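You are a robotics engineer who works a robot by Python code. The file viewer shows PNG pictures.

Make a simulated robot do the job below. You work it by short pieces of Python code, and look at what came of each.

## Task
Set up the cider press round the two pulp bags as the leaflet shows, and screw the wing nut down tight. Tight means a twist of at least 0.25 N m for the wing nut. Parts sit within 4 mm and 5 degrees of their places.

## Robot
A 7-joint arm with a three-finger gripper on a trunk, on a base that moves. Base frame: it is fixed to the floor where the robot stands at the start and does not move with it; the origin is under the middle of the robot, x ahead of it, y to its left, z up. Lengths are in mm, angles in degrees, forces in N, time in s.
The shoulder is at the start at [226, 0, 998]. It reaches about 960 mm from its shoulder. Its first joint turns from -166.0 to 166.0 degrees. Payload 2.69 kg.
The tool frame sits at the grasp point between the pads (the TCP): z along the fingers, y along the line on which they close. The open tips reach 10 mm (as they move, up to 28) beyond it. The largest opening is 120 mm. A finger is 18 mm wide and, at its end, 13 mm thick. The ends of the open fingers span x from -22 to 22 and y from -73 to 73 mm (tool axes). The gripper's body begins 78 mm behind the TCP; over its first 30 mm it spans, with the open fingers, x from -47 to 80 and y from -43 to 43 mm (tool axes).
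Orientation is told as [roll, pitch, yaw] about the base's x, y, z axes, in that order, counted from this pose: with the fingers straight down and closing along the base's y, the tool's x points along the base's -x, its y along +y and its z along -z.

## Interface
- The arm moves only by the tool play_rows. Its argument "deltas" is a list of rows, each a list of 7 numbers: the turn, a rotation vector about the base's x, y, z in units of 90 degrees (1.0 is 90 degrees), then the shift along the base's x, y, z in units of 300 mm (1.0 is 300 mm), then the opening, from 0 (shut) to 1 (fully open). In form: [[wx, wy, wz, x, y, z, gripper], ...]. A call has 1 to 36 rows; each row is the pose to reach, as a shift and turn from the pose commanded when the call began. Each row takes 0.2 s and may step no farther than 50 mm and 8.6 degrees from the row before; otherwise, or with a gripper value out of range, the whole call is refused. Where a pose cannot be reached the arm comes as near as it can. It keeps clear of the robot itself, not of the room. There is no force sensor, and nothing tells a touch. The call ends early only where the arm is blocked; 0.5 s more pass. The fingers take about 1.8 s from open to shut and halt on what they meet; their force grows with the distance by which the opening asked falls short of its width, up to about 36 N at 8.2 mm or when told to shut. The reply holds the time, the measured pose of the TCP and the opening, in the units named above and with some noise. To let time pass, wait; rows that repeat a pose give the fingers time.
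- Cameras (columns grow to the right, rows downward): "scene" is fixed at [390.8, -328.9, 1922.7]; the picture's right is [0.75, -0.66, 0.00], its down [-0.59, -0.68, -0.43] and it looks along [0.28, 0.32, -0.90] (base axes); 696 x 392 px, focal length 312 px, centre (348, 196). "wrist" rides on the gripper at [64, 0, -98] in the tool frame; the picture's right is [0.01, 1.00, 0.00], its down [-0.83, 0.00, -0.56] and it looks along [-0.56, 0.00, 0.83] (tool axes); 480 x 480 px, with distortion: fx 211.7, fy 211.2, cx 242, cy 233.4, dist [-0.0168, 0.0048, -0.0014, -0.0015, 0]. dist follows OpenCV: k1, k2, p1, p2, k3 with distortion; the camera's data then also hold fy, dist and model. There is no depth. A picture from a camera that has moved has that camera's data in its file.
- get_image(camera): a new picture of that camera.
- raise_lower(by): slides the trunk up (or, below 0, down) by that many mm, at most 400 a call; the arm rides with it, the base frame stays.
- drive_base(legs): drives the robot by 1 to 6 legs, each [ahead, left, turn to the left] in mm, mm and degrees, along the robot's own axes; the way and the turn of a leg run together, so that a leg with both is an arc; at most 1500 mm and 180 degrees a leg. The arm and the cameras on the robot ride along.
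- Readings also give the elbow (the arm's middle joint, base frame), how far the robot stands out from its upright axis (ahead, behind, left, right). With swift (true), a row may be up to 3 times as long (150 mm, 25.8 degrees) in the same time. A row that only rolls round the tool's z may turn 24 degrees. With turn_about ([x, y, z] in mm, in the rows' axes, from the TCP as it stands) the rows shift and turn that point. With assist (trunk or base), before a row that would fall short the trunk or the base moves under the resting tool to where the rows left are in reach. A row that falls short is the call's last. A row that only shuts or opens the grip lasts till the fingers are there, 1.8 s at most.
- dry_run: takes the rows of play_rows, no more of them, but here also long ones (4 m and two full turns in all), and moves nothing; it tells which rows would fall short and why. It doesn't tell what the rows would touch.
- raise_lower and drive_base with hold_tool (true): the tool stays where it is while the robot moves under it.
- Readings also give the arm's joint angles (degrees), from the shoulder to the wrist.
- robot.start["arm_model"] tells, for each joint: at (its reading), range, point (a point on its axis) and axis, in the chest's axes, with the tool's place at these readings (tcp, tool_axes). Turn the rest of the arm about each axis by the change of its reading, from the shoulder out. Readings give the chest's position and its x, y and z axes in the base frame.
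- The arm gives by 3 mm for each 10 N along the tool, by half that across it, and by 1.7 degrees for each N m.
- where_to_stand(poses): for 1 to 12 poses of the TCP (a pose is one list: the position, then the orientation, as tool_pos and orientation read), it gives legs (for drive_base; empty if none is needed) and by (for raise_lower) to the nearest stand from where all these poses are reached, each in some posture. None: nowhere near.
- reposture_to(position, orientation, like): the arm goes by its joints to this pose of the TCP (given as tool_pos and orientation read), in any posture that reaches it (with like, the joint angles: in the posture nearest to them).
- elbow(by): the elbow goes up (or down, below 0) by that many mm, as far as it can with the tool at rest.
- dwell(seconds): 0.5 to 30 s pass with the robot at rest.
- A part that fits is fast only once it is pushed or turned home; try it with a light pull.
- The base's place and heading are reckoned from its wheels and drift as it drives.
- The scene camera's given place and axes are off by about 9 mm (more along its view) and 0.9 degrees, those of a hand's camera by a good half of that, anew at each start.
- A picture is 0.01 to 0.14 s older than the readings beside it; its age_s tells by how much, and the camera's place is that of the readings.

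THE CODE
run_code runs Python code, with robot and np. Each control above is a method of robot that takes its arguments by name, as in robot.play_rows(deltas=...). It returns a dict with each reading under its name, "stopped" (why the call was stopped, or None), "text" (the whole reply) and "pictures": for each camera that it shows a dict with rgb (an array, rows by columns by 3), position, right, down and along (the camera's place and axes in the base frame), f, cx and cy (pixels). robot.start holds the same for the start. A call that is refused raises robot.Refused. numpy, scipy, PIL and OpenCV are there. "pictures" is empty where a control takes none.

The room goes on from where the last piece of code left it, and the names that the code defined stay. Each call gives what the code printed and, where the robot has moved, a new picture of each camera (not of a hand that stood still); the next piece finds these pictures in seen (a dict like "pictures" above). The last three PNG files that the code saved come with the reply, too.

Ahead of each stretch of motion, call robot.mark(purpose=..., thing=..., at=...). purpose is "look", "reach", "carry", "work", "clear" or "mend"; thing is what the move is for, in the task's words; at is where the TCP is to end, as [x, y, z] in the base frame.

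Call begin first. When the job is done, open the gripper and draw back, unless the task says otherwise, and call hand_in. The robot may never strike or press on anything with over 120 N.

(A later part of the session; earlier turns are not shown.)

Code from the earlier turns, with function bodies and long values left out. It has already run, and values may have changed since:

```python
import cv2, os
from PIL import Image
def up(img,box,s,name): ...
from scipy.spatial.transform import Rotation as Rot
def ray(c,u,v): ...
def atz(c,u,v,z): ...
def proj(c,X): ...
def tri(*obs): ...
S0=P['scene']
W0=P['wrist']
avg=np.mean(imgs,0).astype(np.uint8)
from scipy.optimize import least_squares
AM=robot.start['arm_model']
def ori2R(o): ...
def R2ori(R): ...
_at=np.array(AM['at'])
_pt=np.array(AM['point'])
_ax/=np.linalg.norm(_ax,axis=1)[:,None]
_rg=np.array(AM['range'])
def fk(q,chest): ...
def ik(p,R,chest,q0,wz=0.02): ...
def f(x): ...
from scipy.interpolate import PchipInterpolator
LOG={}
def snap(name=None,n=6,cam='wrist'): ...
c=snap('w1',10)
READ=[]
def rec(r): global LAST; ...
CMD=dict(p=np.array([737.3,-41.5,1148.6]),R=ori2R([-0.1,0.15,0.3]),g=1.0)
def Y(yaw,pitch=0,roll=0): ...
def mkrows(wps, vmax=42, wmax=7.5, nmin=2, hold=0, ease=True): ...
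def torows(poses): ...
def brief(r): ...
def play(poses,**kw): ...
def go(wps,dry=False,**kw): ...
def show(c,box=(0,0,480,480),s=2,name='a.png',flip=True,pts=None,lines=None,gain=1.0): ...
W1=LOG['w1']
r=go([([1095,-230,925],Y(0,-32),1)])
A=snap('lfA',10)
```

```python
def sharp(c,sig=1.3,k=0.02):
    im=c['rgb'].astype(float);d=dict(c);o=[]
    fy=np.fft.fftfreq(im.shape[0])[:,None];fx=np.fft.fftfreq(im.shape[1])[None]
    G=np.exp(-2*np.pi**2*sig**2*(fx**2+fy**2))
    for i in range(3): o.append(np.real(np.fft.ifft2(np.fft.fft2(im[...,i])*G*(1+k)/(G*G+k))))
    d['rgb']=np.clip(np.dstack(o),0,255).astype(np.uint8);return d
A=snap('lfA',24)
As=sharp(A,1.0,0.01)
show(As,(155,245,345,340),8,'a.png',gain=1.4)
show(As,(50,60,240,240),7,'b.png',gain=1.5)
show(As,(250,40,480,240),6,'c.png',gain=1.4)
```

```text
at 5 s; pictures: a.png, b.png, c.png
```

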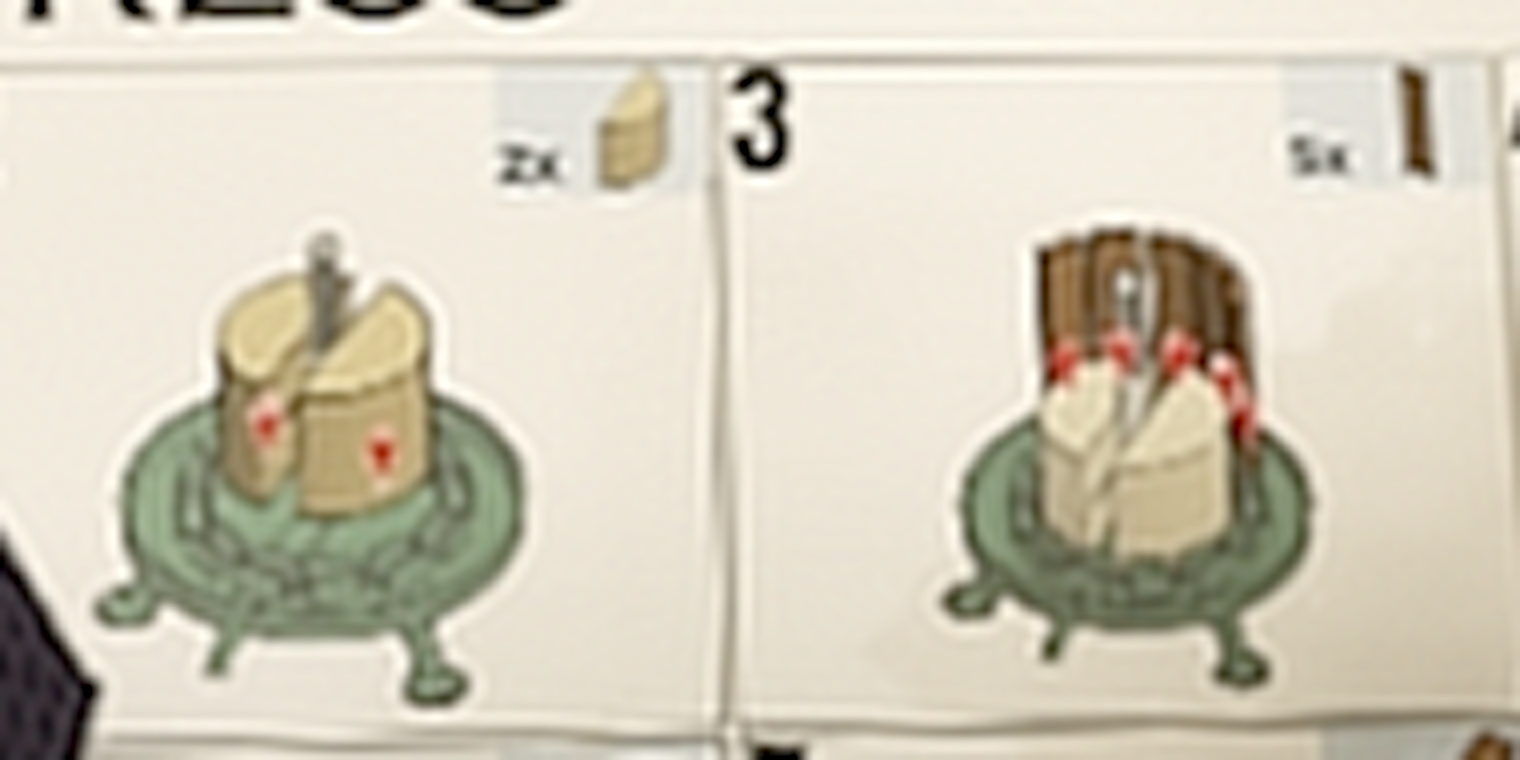

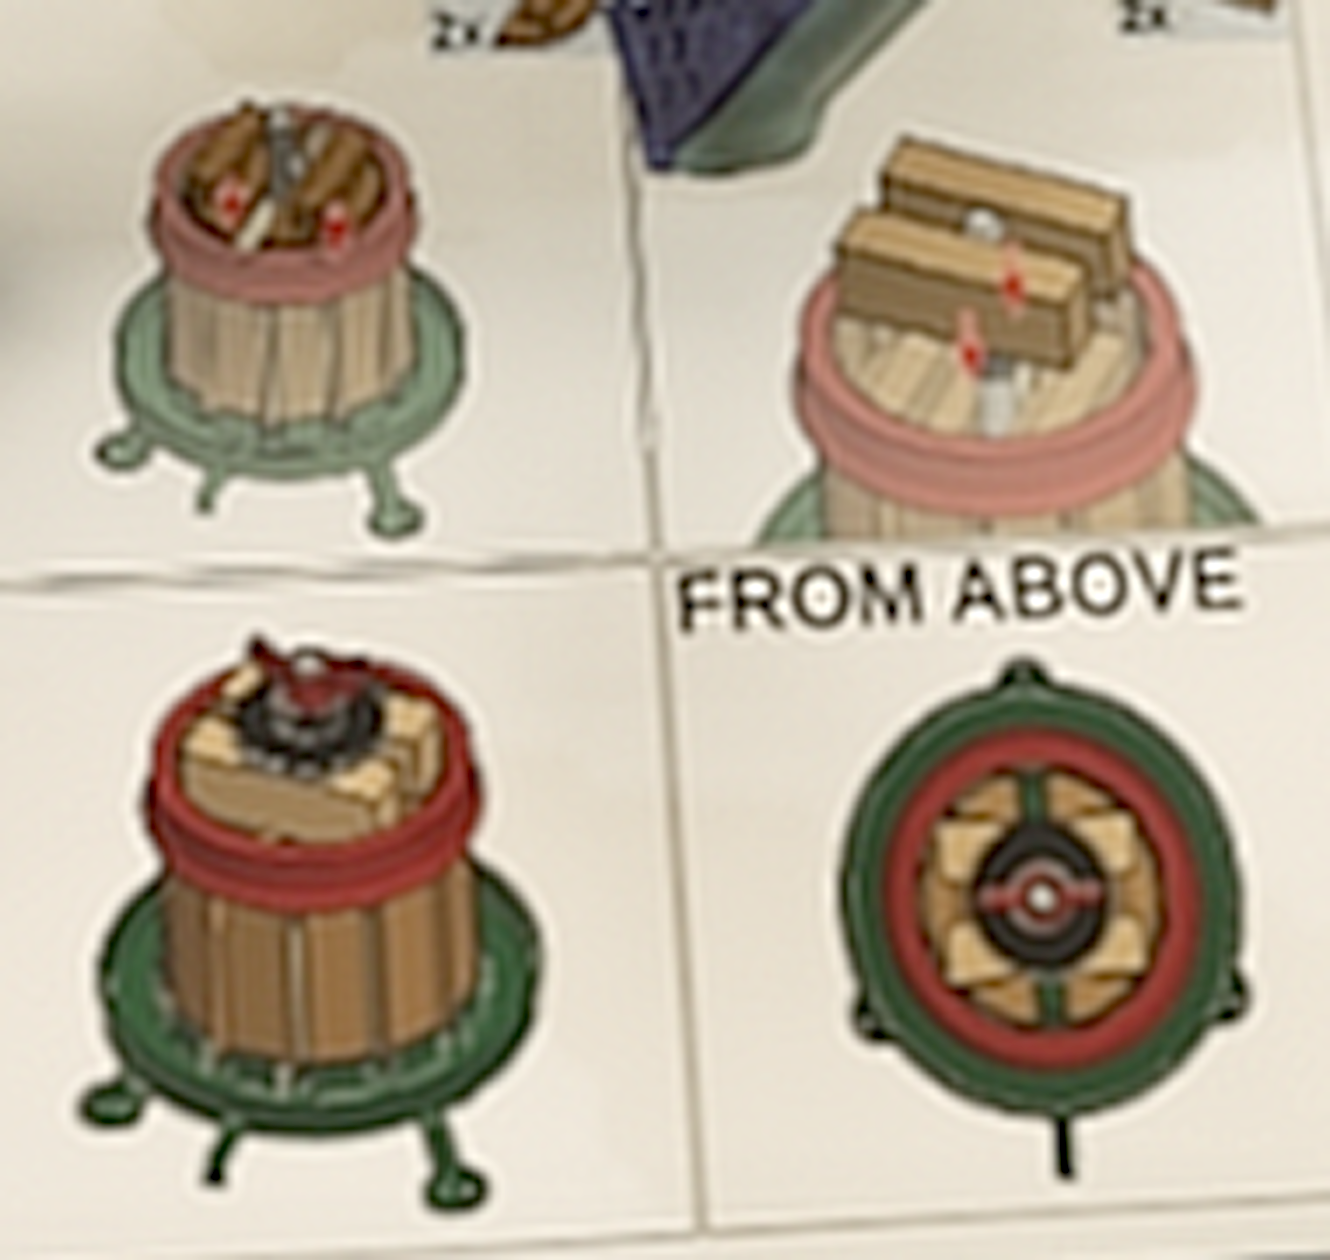

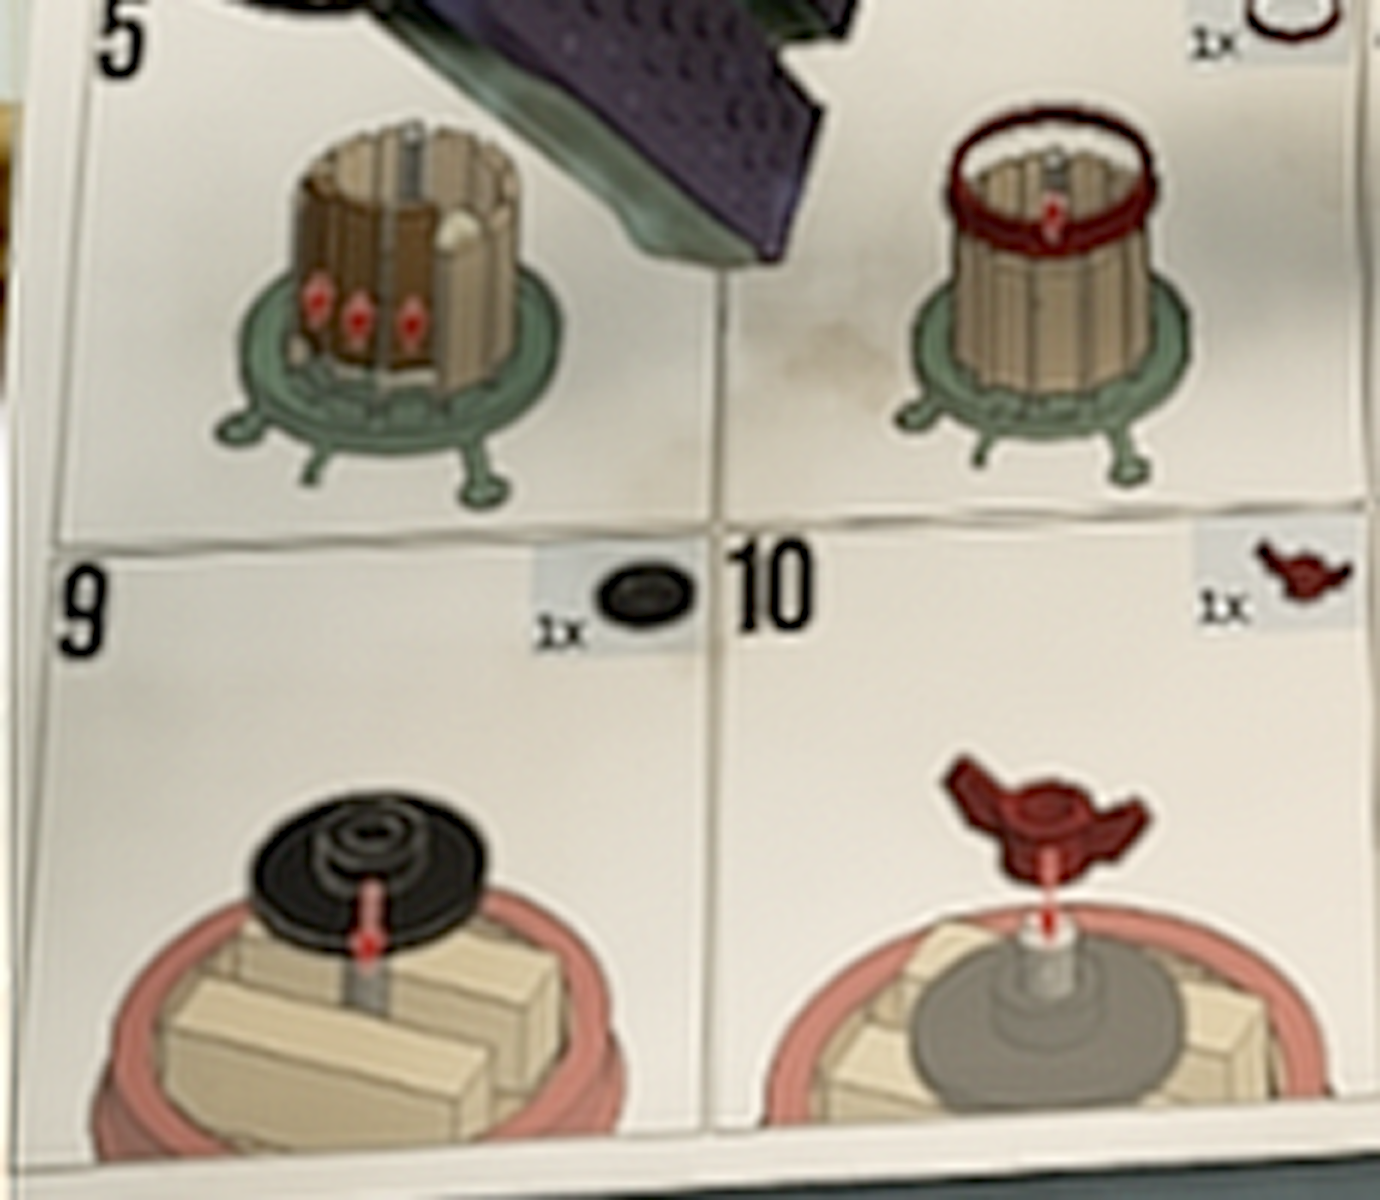

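```python
show(As,(20,50,160,175),9,'a.png',flip=False,gain=1.5)
# leaflet plane from its four corners
cor=np.array([[463.5,357.5],[60.5,359.5],[25.5,62],[np.nan,np.nan]])
def f(x):
    o=x[:3];Rm=Rot.from_rotvec(x[3:6]).as_matrix();w,h=x[6:8]
    X=np.array([o+Rm@v for v in ([0,0,h],[0,-w,h],[0,-w,0],[0,0,0],[0,-w*.9,0])])
    pa=proj(A,X);
    return np.r_[(pa[:3]-cor[:3]).ravel(),(proj(W1,X[3])-[251,251.5]).ravel(),(proj(W0,X[[3,2]])-[[292,309.5],[182,313.3]]).ravel()*.5,(w/h-407/291.2)*300,(o[2]-X[2,2])*.5]
r=least_squares(f,[1088,-11,727,0,.54,0.03,421,301]);print(r.x.round(2),r.fun.round(1))
LF=r.x
def rect(c,o,ex,ey,w,h,s):
    U,V=np.meshgrid(np.arange(int(w*s))/s,np.arange(int(h*s))/s)
    X=o+U.reshape(-1,1)*ex+V.reshape(-1,1)*ey
    m=proj(c,X).reshape(U.shape+(2,)).astype(np.float32)
    return cv2.remap(c['rgb'],m[...,0],m[...,1],cv2.INTER_CUBIC)
Rm=Rot.from_rotvec(LF[3:6]).as_matrix()
im=rect(As,LF[:3]+Rm@[0,-205,110],Rm@[0,-1,0],Rm@[0,0,-1],215,110,8)
im=(255*(im/255.)**(1/1.5)).astype(np.uint8)
Image.fromarray(im).save('b.png')
```

```text
[ 1.08392e+03 -8.70000e+00  7.34790e+02 -2.00000e-02  5.10000e-01
  5.00000e-02  4.31150e+02  3.08840e+02] [ 0.3  0.2 -0.2 -0.9 -0.3  0.3  0.4  0.9  0.8  0.4  0.5  0.3 -0.5 -1. ]
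at 5 s; pictures: a.png, b.png
```

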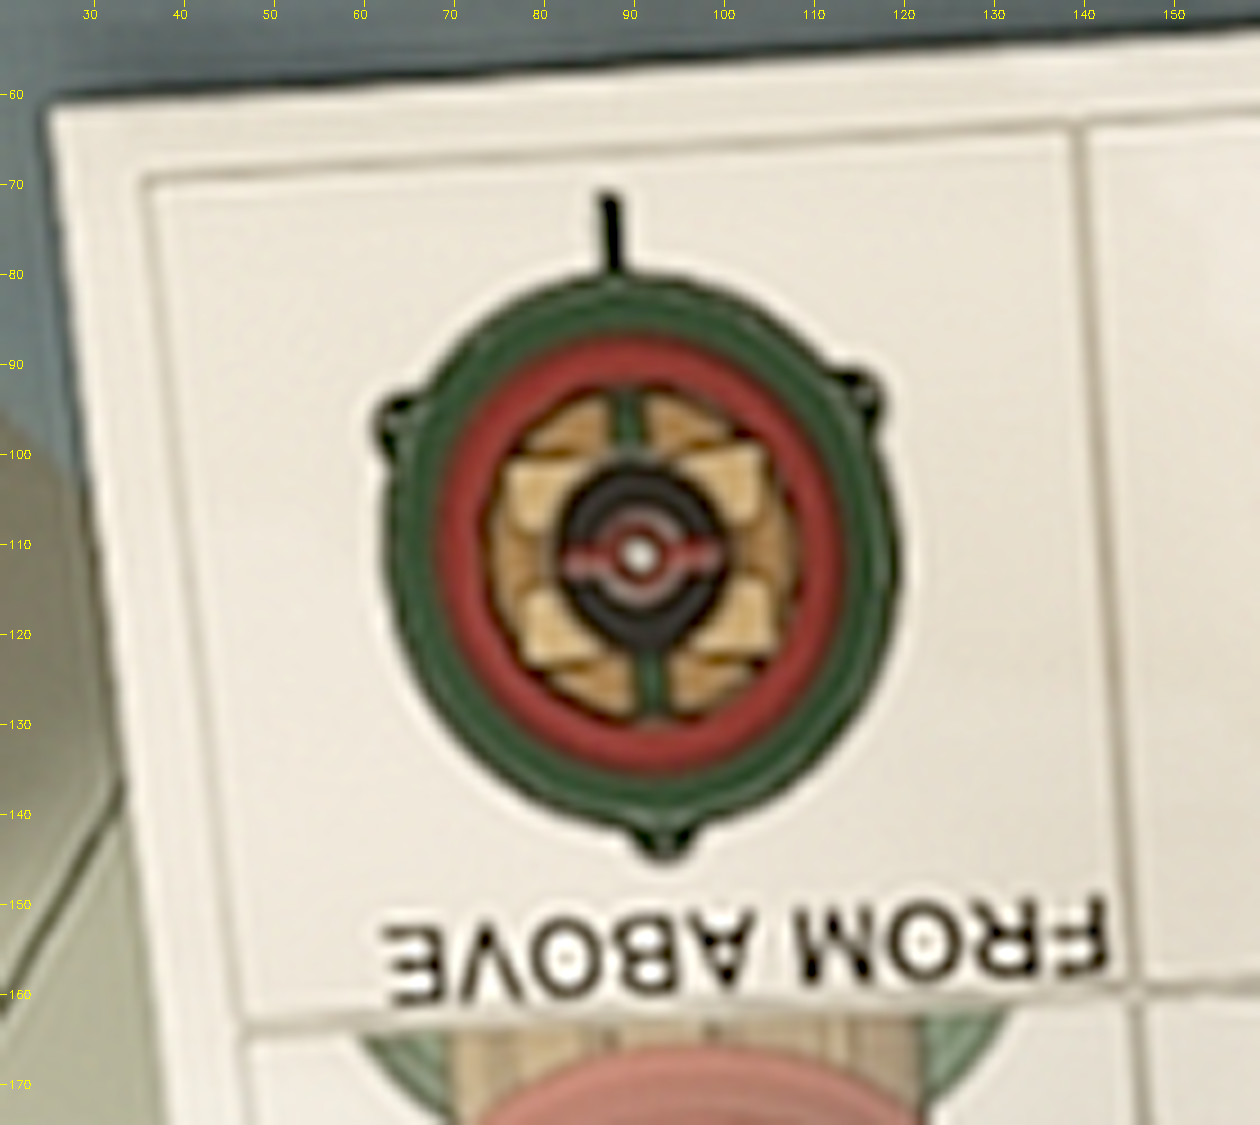

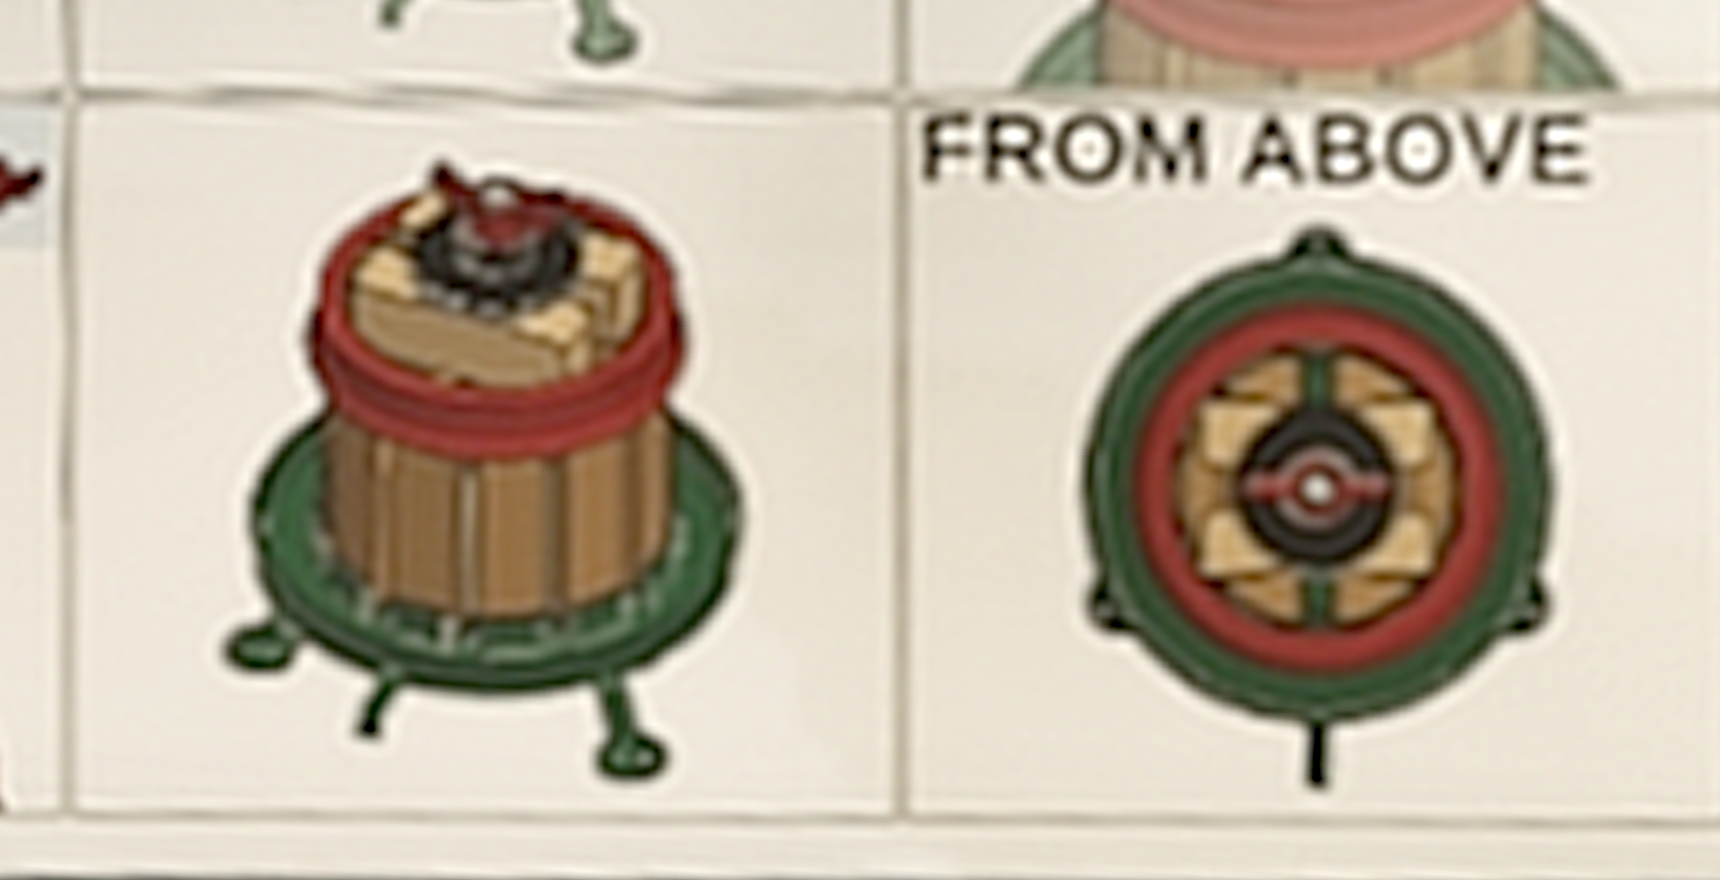

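```python
S0a=dict(S0);S0a['rgb']=avg;LOG['s0']=S0a;LOG['w0']=W0
show(S0a,(340,95,445,235),9,'a.png',flip=False)
show(W0,(265,215,385,355),9,'b.png',flip=False)
show(sharp(W1,1,0.02),(215,85,355,325),6,'c.png',flip=False)
```

```text
at 5 s; pictures: a.png, b.png, c.png
```

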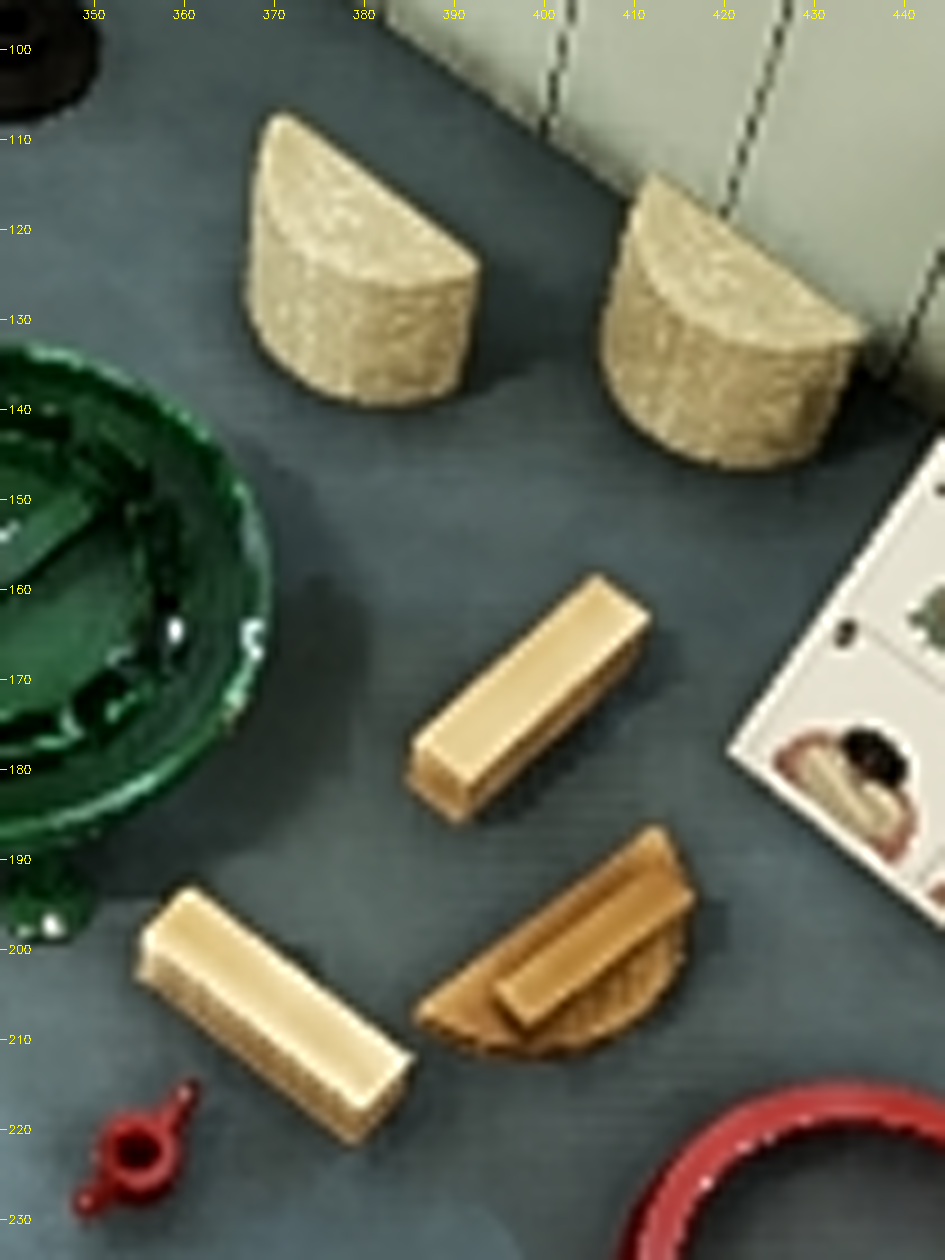

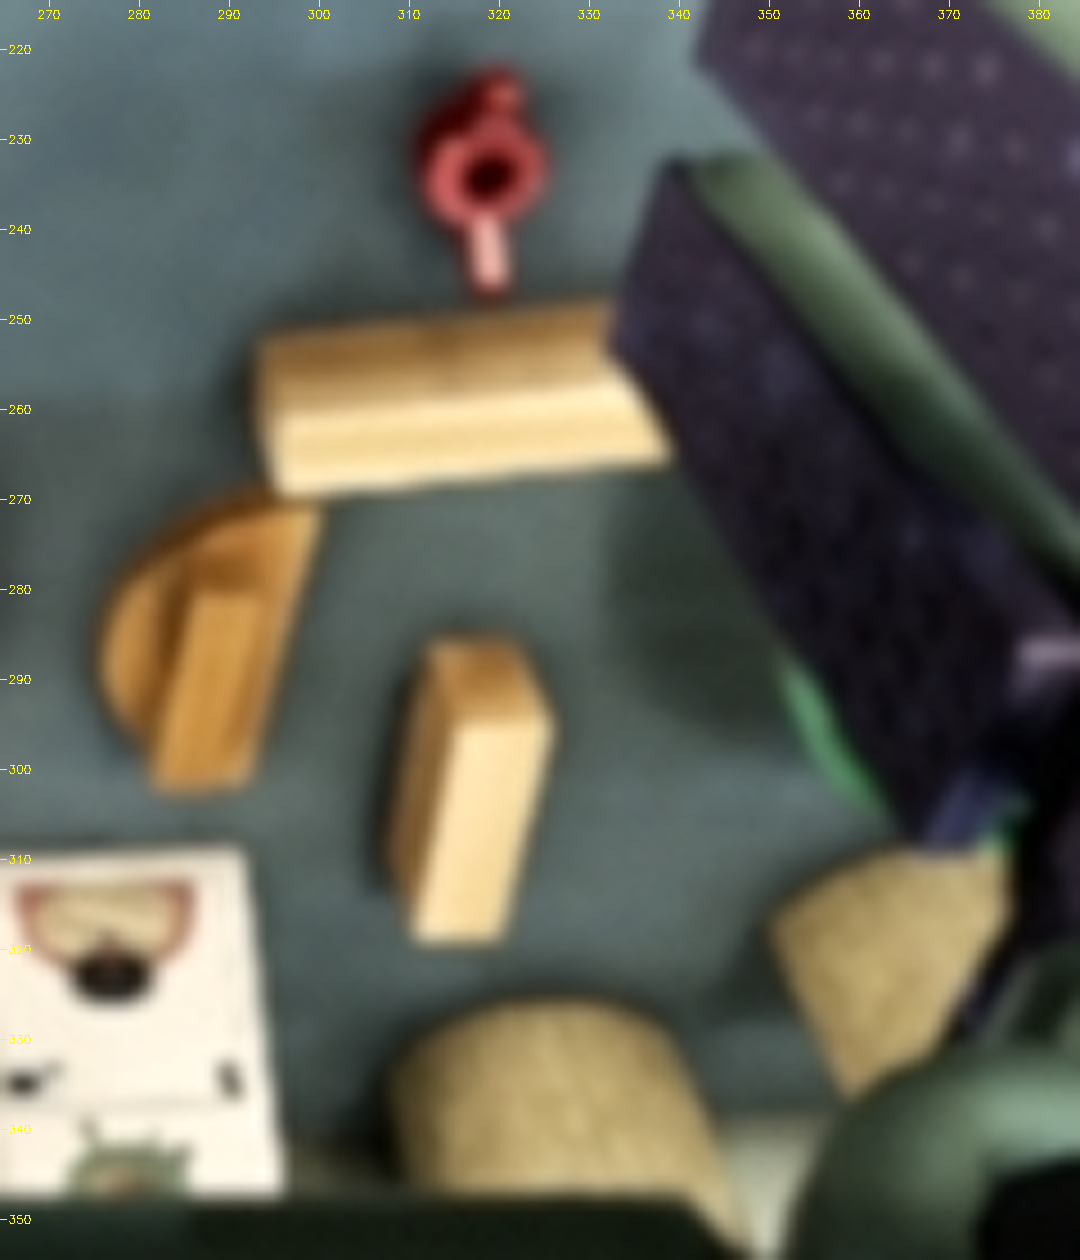

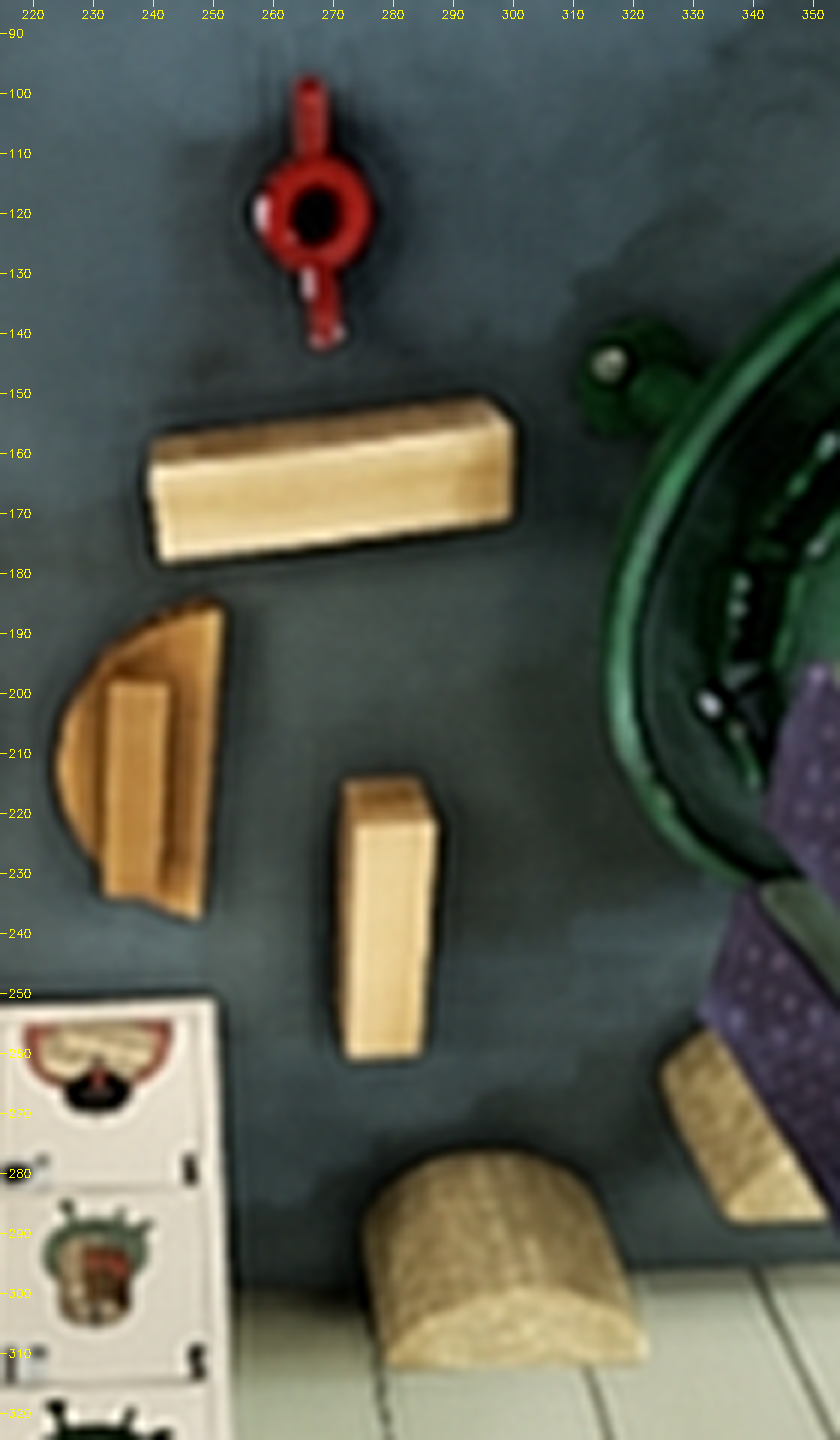

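```python
OBS={}  # name -> {view:(u,v)}
def add(view,box,s,**pts):
    for n,(X,Yy) in pts.items(): OBS.setdefault(n,{})[view]=(box[0]+X/s-.5,box[1]+Yy/s-.5)
add('s0',(340,95),9,b1FL=(598,575),b1FR=(651,617),b1NR=(462,786),b1NL=(412,742),b2FL=(190,886),b2FR=(414,1060),b2NR=(361,1106),b2NL=(140,932),nut=(135,1152),g2L=(657,172),g2R=(866,334),g1R=(482,264),h1NL=(496,988),h1NR=(526,1027),h1FR=(694,897),h1FL=(664,860),p1N=(414,1010),p1F=(657,824),lBL=(727,750))
add('w0',(265,215),9,b1NR=(455,722),b1NL=(554,720),b1FL=(503,943),b1FR=(412,943),b2NR=(268,415),b2FR=(280,498),nut=(488,173),h1NR=(190,593),h1NL=(264,593),h1FL=(245,792),h1FR=(153,795),lBL=(245,848))
add('w1',(215,85),6,b1NR=(354,822),b1NL=(437,820),b1FL=(422,1057),b1FR=(344,1059),b2NR=(148,467),b2FR=(160,563),b2FL=(513,520),b2NL=(515,424),nut=(315,212),h1NR=(108,681),h1NL=(168,682),h1FL=(160,899),h1FR=(103,897),p1N=(224,606),p1F=(203,919),g2R=(387,1366),g2L=(647,1361),g1R=(732,1223),lBL=(217,997))
add('s0',(410,105),7,lTL=(361,101),lTR=(1076,604),lBR=(656,987))
add('lfA',(-.5,-.5),-3,lTL=(45-1440,364-1440),lTR=(1256-1440,359-1440),lBR=(1363-1440,1253-1440))
for n in ('lTL','lTR','lBR'): OBS[n]['lfA']=(OBS[n]['lfA'][0]+.5,OBS[n]['lfA'][1]+.5)
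add('w0',(120,180),4,lBR=(247,533),cFR=(41,102),rod=(1413,728))
add('s0',(190,40),4,cFR=(987,1221),rod=(582,333))
OBS['cFR']['w1']=(8,76)
def corr(c,x):
    R=np.array([c['right'],c['down'],c['along']]).T
    U,_,Vt=np.linalg.svd(R);R=U@Vt
    d=dict(c);d['position']=c['position']+R@x[:3];R2=R@Rot.from_rotvec(np.radians(x[3:6])).as_matrix()
    d['right'],d['down'],d['along']=R2.T;return d
CAL=dict(w=np.zeros(6),s=np.zeros(6),o=np.zeros(3));PT={}
def cam(v,cal=None):
    cal=cal or CAL
    c=LOG[v] if isinstance(v,str) else v
    if 'dist' not in c: return corr(c,cal['s'])
    d=corr(c,cal['w'])
    if c.get('old'):
        o=cal['o'];Rz=Rot.from_euler('z',o[2],degrees=True).as_matrix()
        d['position']=Rz@d['position']+[o[0],o[1],0]
        for k in('right','down','along'): d[k]=Rz@d[k]
    return d
LOG['w0']['old']=True
def ba(verbose=True):
    names=[n for n in OBS if len(OBS[n])>1]
    X0=np.array([tri(*[(cam(v),*uv) for v,uv in OBS[n].items()])[0] for n in names])
    views=sorted({v for n in names for v in OBS[n]})
    idx={v:[i for i,n in enumerate(names) if v in OBS[n]] for v in views}
    uv={v:np.array([OBS[names[i]][v] for i in idx[v]]) for v in views}
    def f(x,ret=False):
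        cal=dict(w=x[:6],s=x[6:12],o=x[12:15]);X=x[15:].reshape(-1,3)
        e={v:proj(cam(v,cal),X[idx[v]])-uv[v] for v in views}
        if ret: return e
        return np.r_[np.concatenate([e[v].ravel() for v in views])/0.4,x[:3]/3,x[3:6]/.35,x[6:9]/7,x[9:12]/.6,x[12:14]/4,x[14]/.4]
    r=least_squares(f,np.r_[CAL['w'],CAL['s'],CAL['o'],X0.ravel()],loss='soft_l1',f_scale=2)
    CAL.update(w=r.x[:6],s=r.x[6:12],o=r.x[12:15])
    for n,X in zip(names,r.x[15:].reshape(-1,3)): PT[n]=X
    sd=np.sqrt(np.diag(np.linalg.inv(r.jac.T@r.jac)))
    print({k:v.round(2) for k,v in CAL.items()},'sd',sd[:6].round(2))
    e=f(r.x,True);print({v:round(float(np.sqrt((e[v]**2).mean())),2) for v in views})
    for v in views:
        for i,ee in zip(idx[v],e[v]):
            if np.abs(ee).max()>1.3: print('  big',v,names[i],ee.round(1))
    if verbose: print({n:PT[n].round(1).tolist() for n in names})
ba()
```

```text
{'w': array([-0.69, -1.35, -0.58,  0.06, -0.25, -0.04]), 's': array([  0.1 , -10.4 ,  -6.37,   0.57,  -0.25,  -1.03]), 'o': array([1.81, 4.96, 0.08])} sd [2.92 2.92 2.67 0.17 0.2  0.27]
{'lfA': 0.03, 's0': 0.28, 'w0': 0.55, 'w1': 0.11}
  big w0 h1FL [-2.7  0.1]
{'b1FL': [1076.6, 83.1, 777.3], 'b1FR': [1079.2, 46.8, 776.2], 'b1NR': [947.7, 39.5, 772.4], 'b1NL': [945.7, 74.8, 773.1], 'b2FL': [827.2, 97.1, 736.0], 'b2FR': [833.7, -45.0, 773.6], 'b2NR': [799.2, -50.0, 770.3], 'b2NL': [782.9, 84.1, 765.8], 'nut': [716.1, 8.0, 750.8], 'g2L': [1233.3, 211.3, 834.7], 'g2R': [1239.6, 76.6, 834.1], 'g1R': [1122.6, 224.2, 840.2], 'h1NL': [886.9, -41.4, 766.2], 'h1NR': [886.0, -66.2, 766.8], 'h1FR': [987.4, -69.8, 774.4], 'h1FL': [989.6, -43.5, 772.0], 'p1N': [866.0, -18.2, 733.3], 'p1F': [1018.7, -23.8, 744.2], 'lBL': [1079.5, -14.1, 729.5], 'lTL': [1228.7, -5.7, 1001.8], 'lTR': [1254.0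, -427.0, 1005.8], 'lBR': [1107.6, -443.7, 732.6], 'cFR': [645.2, -517.4, 720.5], 'rod': [833.0, 261.8, 1039.9]}
at 5 s; pictures: none, as the robot has not moved
```

```python
def jac(q,chest):
    R=np.eye(3);t=np.array(chest,float);P_=[];A_=[]
    for i in range(7):
        P_.append(R@_pt[i]+t);A_.append(R@_ax[i])
        Ri=Rot.from_rotvec(_ax[i]*np.radians(q[i]-_at[i])).as_matrix()
        t=t+R@(_pt[i]-Ri@_pt[i]);R=R@Ri
    p=R@np.array(AM['tcp'])+t;P_=np.array(P_);A_=np.array(A_)
    return p,R@np.array(AM['tool_axes']).T,np.vstack([np.cross(A_,p-P_).T/1000,A_.T]),P_
def sim(q,poses,chest,kn=0.0,mode=0):
    q=np.array(q,float);out=[]
    mid=_rg.mean(1);half=(_rg[:,1]-_rg[:,0])/2
    for p,R,*_ in poses:
        for it in range(12):
            a,B,J,P_=jac(q,chest)
            e=np.r_[(p-a)/1000,Rot.from_matrix(R@B.T).as_rotvec()]
            w=np.ones(7)
            for k in range(3):
                Jw=J*w;Ji=(w[:,None]*Jw.T)@np.linalg.inv(Jw@Jw.T+1e-6*np.eye(6))
                dq=Ji@e*0.5
                if kn:
                    z=-(q-mid)/half
                    if mode: z=z*np.abs(z)**mode
                    dq+=(np.eye(7)-Ji@J)@(z*w)*kn/12
                qn=q+np.degrees(dq);bad=(qn<_rg[:,0])|(qn>_rg[:,1])
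                if not bad.any(): break
                w[bad]=0
            q=np.clip(qn,_rg[:,0],_rg[:,1])
        a,B,J,P_=jac(q,chest);out.append((q.copy(),P_,np.linalg.norm(a-p)))
    return out
sv=dict(CMD);CMD.update(p=np.array([737.3,-41.5,1148.6]),R=ori2R([-0.1,0.15,0.3]))
poses=mkrows([([1095,-230,925],Y(0,-32),1)]);CMD.update(sv)
for kn,m in[(0,0),(.02,0),(.05,0),(.1,0),(.05,3),(.1,3),(.3,3),(1,3)]:
    o=sim([-24.7,121.6,46.8,105,43.3,115,75.9],poses,[411.6,168,998],kn,m);print(kn,m,o[-1][0].round(1),o[-1][1][3].round(0))
print(LAST['joint angles'],LAST['elbow'])
show(seen['scene'],(130,70,400,350),4,'a.png',flip=False)
```

```text
0 0 [  3.5 106.7  92.7  73.1 104.4  84.9 102.6] [ 854.  112. 1100.]
0.02 0 [  3.5 106.3  92.1  73.1 104.9  85.3 102.7] [ 855.  112. 1098.]
0.05 0 [  3.5 105.9  91.6  73.1 105.5  85.7 102.9] [ 855.  112. 1096.]
0.1 0 [  3.5 105.7  91.3  73.1 105.7  85.9 102.9] [ 856.  112. 1095.]
0.05 3 [  3.5 106.4  92.3  73.1 104.8  85.2 102.7] [ 855.  112. 1098.]
0.1 3 [  3.5 106.1  91.9  73.1 105.2  85.5 102.8] [ 855.  112. 1097.]
0.3 3 [  3.5 105.4  90.9  73.1 106.2  86.2 103. ] [ 856.  112. 1093.]
1 3 [  3.5 104.8  90.1  73.1 106.9  86.8 103.2] [ 857.  112. 1090.]
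[4.0, 106.9, 93.1, 73.1, 104.1, 84.9, 102.4] [855.6, 111.3, 1103.0]
at 5 s; pictures: a.png
```

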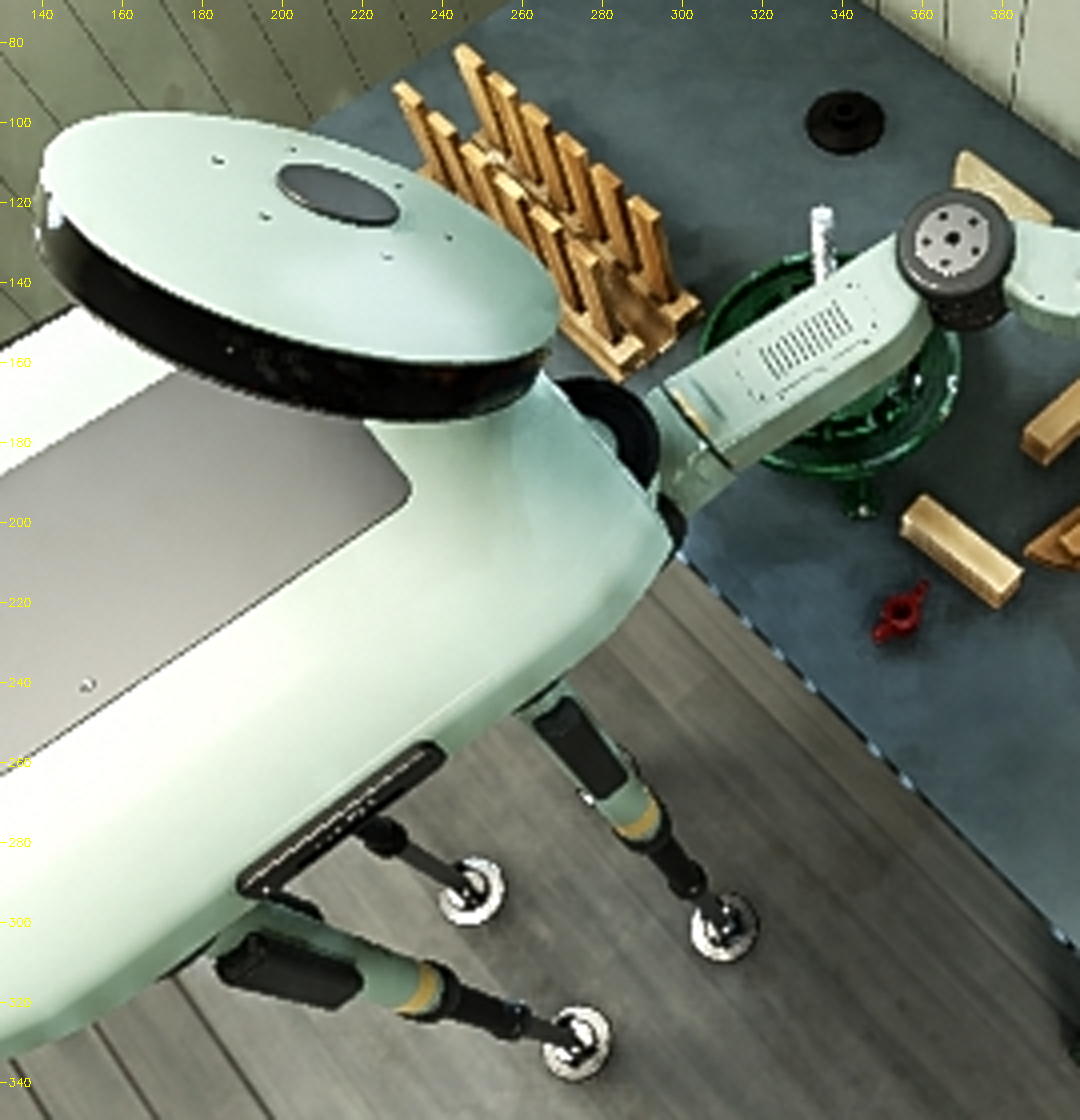

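```python
ROD=np.array([833.,260,1043])
def segd(a,b,c,d,n=25):
    A_=a+np.linspace(0,1,n)[:,None]*(b-a);B_=c+np.linspace(0,1,n)[:,None]*(d-c)
    return np.linalg.norm(A_[:,None]-B_[None],axis=2).min()
def clear(P_):
    lo=ROD-[0,0,240]
    return min(segd(P_[1],P_[3],ROD,lo)-45,segd(P_[3],P_[3],ROD,lo)-62,segd(P_[3],P_[5],ROD,lo)-40,segd(P_[5],P_[6],ROD,lo)-55)-8
def elb(q,chest,by):
    q=np.array(q,float);p,R,J,P_=jac(q,chest);z1=P_[3,2]+by
    for i in range(400):
        a,B,J,P_=jac(q,chest);n=np.linalg.svd(J)[2][-1]
        dz=fk(q+n*.5,chest)[2][3,2]-P_[3,2]
        if abs(P_[3,2]-z1)<2 or abs(dz)<.02: break
        qn=q+n*.5*np.sign(dz)*np.sign(z1-P_[3,2])
        if ((qn<_rg[:,0])|(qn>_rg[:,1])).any(): break
        q=sim(qn,[(p,R)],chest)[0][0]
    return q
def simgo(st,wps,label='',**kw):
    sv=dict(CMD);CMD.update(p=st['p'],R=st['R'],g=st.get('g',1));poses=mkrows(wps,**kw);CMD.update(sv)
    o=sim(st['q'],poses,st['ch']);cl=[clear(x[1]) for x in o]
    print(label,len(poses),'rows q',o[-1][0].round(0),'elb',o[-1][1][3].round(0),'minclear',round(min(cl)),'minelbz',round(min(x[1][3,2] for x in o)),'short',round(max(x[2] for x in o),1),'margin',np.min([np.minimum(x[0]-_rg[:,0],_rg[:,1]-x[0]) for x in o],0).round(0))
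    return dict(q=o[-1][0],p=poses[-1][0],R=poses[-1][1],g=poses[-1][2],ch=st['ch'])
def now(): return dict(q=np.array(LAST['joint angles']),p=CMD['p'],R=CMD['R'],g=CMD['g'],ch=np.array(LAST['chest position']))
def YL(yaw,lean): return Rot.from_euler('z',yaw,degrees=True).as_matrix()@Y(0,lean)
print('g1L',atz(cam('s0'),340+283/9-.5,95+112/9-.5,836),'body',atz(cam('s0'),298,205,1150))
for fw in (50,):
    st=now();st['q']=elb(st['q'],st['ch'],100)
    d=np.array([fw,0,38]);st['ch']=st['ch']+d;st['p']=st['p']+d*[0,0,1];st['q']=sim(st['q'],[(st['p'],st['R'])]*2,st['ch'])[-1][0]
    print(st['q'].round(0),fk(st['q'],st['ch'])[2][3])
    st=simgo(st,[([1090,50,990],YL(50,-30)),([1093,230,900],YL(90,-30))],'hover1')
    st=simgo(st,[([1093,268,825],None)],'grasp1')
    st=simgo(st,[([1080,255,930],None),([900,170,950],YL(150,-30)),([858,215,930],YL(180,-30)),([858,220,900],None)],'place1')
    st=simgo(st,[([880,220,980],None),([1080,200,960],YL(135,0)),([1207,205,890],YL(90,30))],'hover2')
    st=simgo(st,[([1207,168,825],None)],'grasp2')
    st=simgo(st,[([1190,180,930],None),([950,330,950],YL(30,30)),([858,305,930],YL(0,30)),([858,298,900],None)],'place2')
```

```text
g1L [1115.16307883  360.57920829  836.        ] body [ 521.80155968   34.25930467 1150.        ]
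[  5. 124. 112.  83.  85.  72.  94.] [ 863.55597072  109.7160331  1226.52303562]
hover1 14 rows q [-39. 118. 107.  95.  82.  96.  40.] elb [ 834.  348. 1195.] minclear 83 minelbz 1195 short 0.0 margin [125.   0.  38.  48.  77.  19.  81.]
grasp1 4 rows q [-42. 112. 112.  97.  89.  89.  39.] elb [ 837.  370. 1159.] minclear 69 minelbz 1159 short 0.0 margin [122.   7.  35.  50.  75.  21. 132.]
place1 17 rows q [-67. 122.  98. 120.  44.  91. -42.] elb [ 714.  442. 1221.] minclear 52 minelbz 1171 short 0.0 margin [ 96.   0.  36.  27.  77.  11. 129.]
hover2 18 rows q [-42.  91.  81.  58.  66.  89.  73.] elb [ 854.  384. 1046.] minclear 35 minelbz 1046 short 0.0 margin [96.  0. 51. 29. 95. 14. 99.]
grasp2 3 rows q [-41.  86.  84.  61.  69.  83.  71.] elb [ 857.  378. 1012.] minclear 29 minelbz 1012 short 0.0 margin [122.  35.  63.  57.  95.  27. 100.]
place2 17 rows q [-76.  99.  85. 117.  59. 113. 135.] elb [ 681.  507. 1093.] minclear 30 minelbz 1024 short 0.0 margin [86. 23. 62. 30. 96.  0. 37.]
at 5 s; pictures: none, as the robot has not moved
```

```python
def other(r,dp=(0,0,0)):
    rec(r);brief(r);CMD['p']=CMD['p']+np.array(dp,float);print('  err',(np.array(r['tool_pos'])-CMD['p']).round(1),r['robot x, y, heading'],r['chest position'])
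robot.mark(purpose='reach',thing='first pulp bag',at=[1090,225,905])
other(robot.raise_lower(by=38),(0,0,38))
other(robot.elbow(by=85))
snap('lfB',8)
other(robot.drive_base(legs=[[50,0,0]]),(50,0.3,0))
snap('lfC',8)
st=simgo(now(),[([1090,30,1000],YL(45,-30)),([1090,225,905],YL(92,-30),0.75)],'hover1')
```

```text
t 6.4 pos [1094.7, -229.0, 962.4] ori [0.1, -32.0, 0.0] w 120.1 q [4.0, 106.8, 92.8, 73.0, 104.3, 85.0, 102.5] elb [853.1, 112.5, 1139.2] chestz 1035.3 stop None
  err [-0.3  1.  -0.6] [287.5, 164.0, 0.3] [412.9, 169.0, 1035.3]
t 7.5 pos [1094.2, -228.8, 962.5] ori [0.1, -32.1, 0.0] w 120.1 q [9.3, 123.7, 119.2, 73.3, 80.6, 67.4, 101.5] elb [814.2, 91.3, 1220.5] chestz 1035.5 stop None
  err [-0.8  1.2 -0.5] [287.5, 164.0, 0.3] [412.7, 169.0, 1035.5]
t 8.7 pos [1143.7, -228.8, 962.5] ori [0.2, -32.0, 0.2] w 120.1 q [9.3, 123.5, 119.0, 73.0, 80.7, 67.6, 101.7] elb [863.6, 91.2, 1219.4] chestz 1036.1 stop None
  err [-1.3  0.9 -0.5] [334.4, 170.6, 0.3] [461.2, 169.1, 1036.1]
hover1 14 rows q [-39. 118. 106.  94.  82.  97.  39.] elb [ 835.  345. 1194.] minclear 82 minelbz 1194 short 0.0 margin [125.   0.  32.  49.  77.  18.  74.]
at 9 s; pictures: scene, wrist
```

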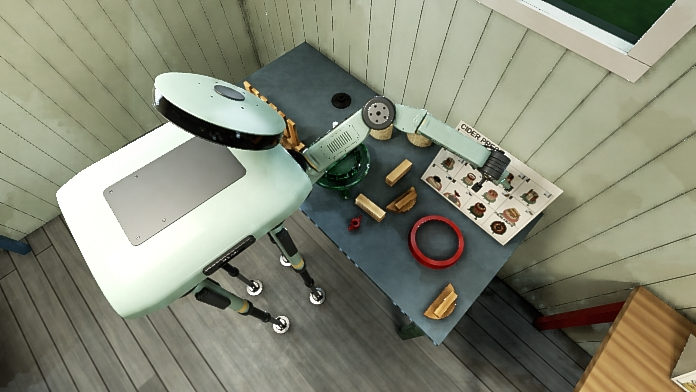

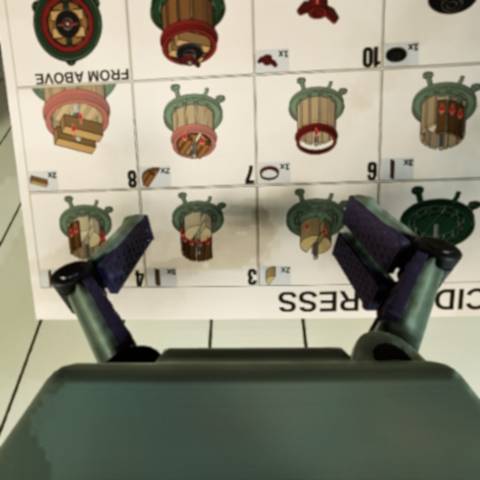

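```python
go([([1090,30,1000],YL(45,-30)),([1088,222,915],YL(92,-30),0.75)])
H=snap('h1',10)
show(sharp(H,1,.02),s=2.5,flip=False)
show(sharp(LOG['lfC'],1,.02),(0,0,480,320),3,'b.png',gain=1.3)
```

```text
t 12.2 pos [1087.3, 223.1, 912.6] ori [0.0, -30.2, 92.3] w 89.6 q [-40.1, 110.9, 97.8, 94.5, 87.6, 105.3, 37.8] elb [842.8, 358.8, 1158.8] chestz 1035.9 stop None
  cmd [1088.  222.  915.] [ -0. -30.  92.] err [-0.7  1.1 -2.4]
at 12 s; pictures: scene, wrist, a.png, b.png
```

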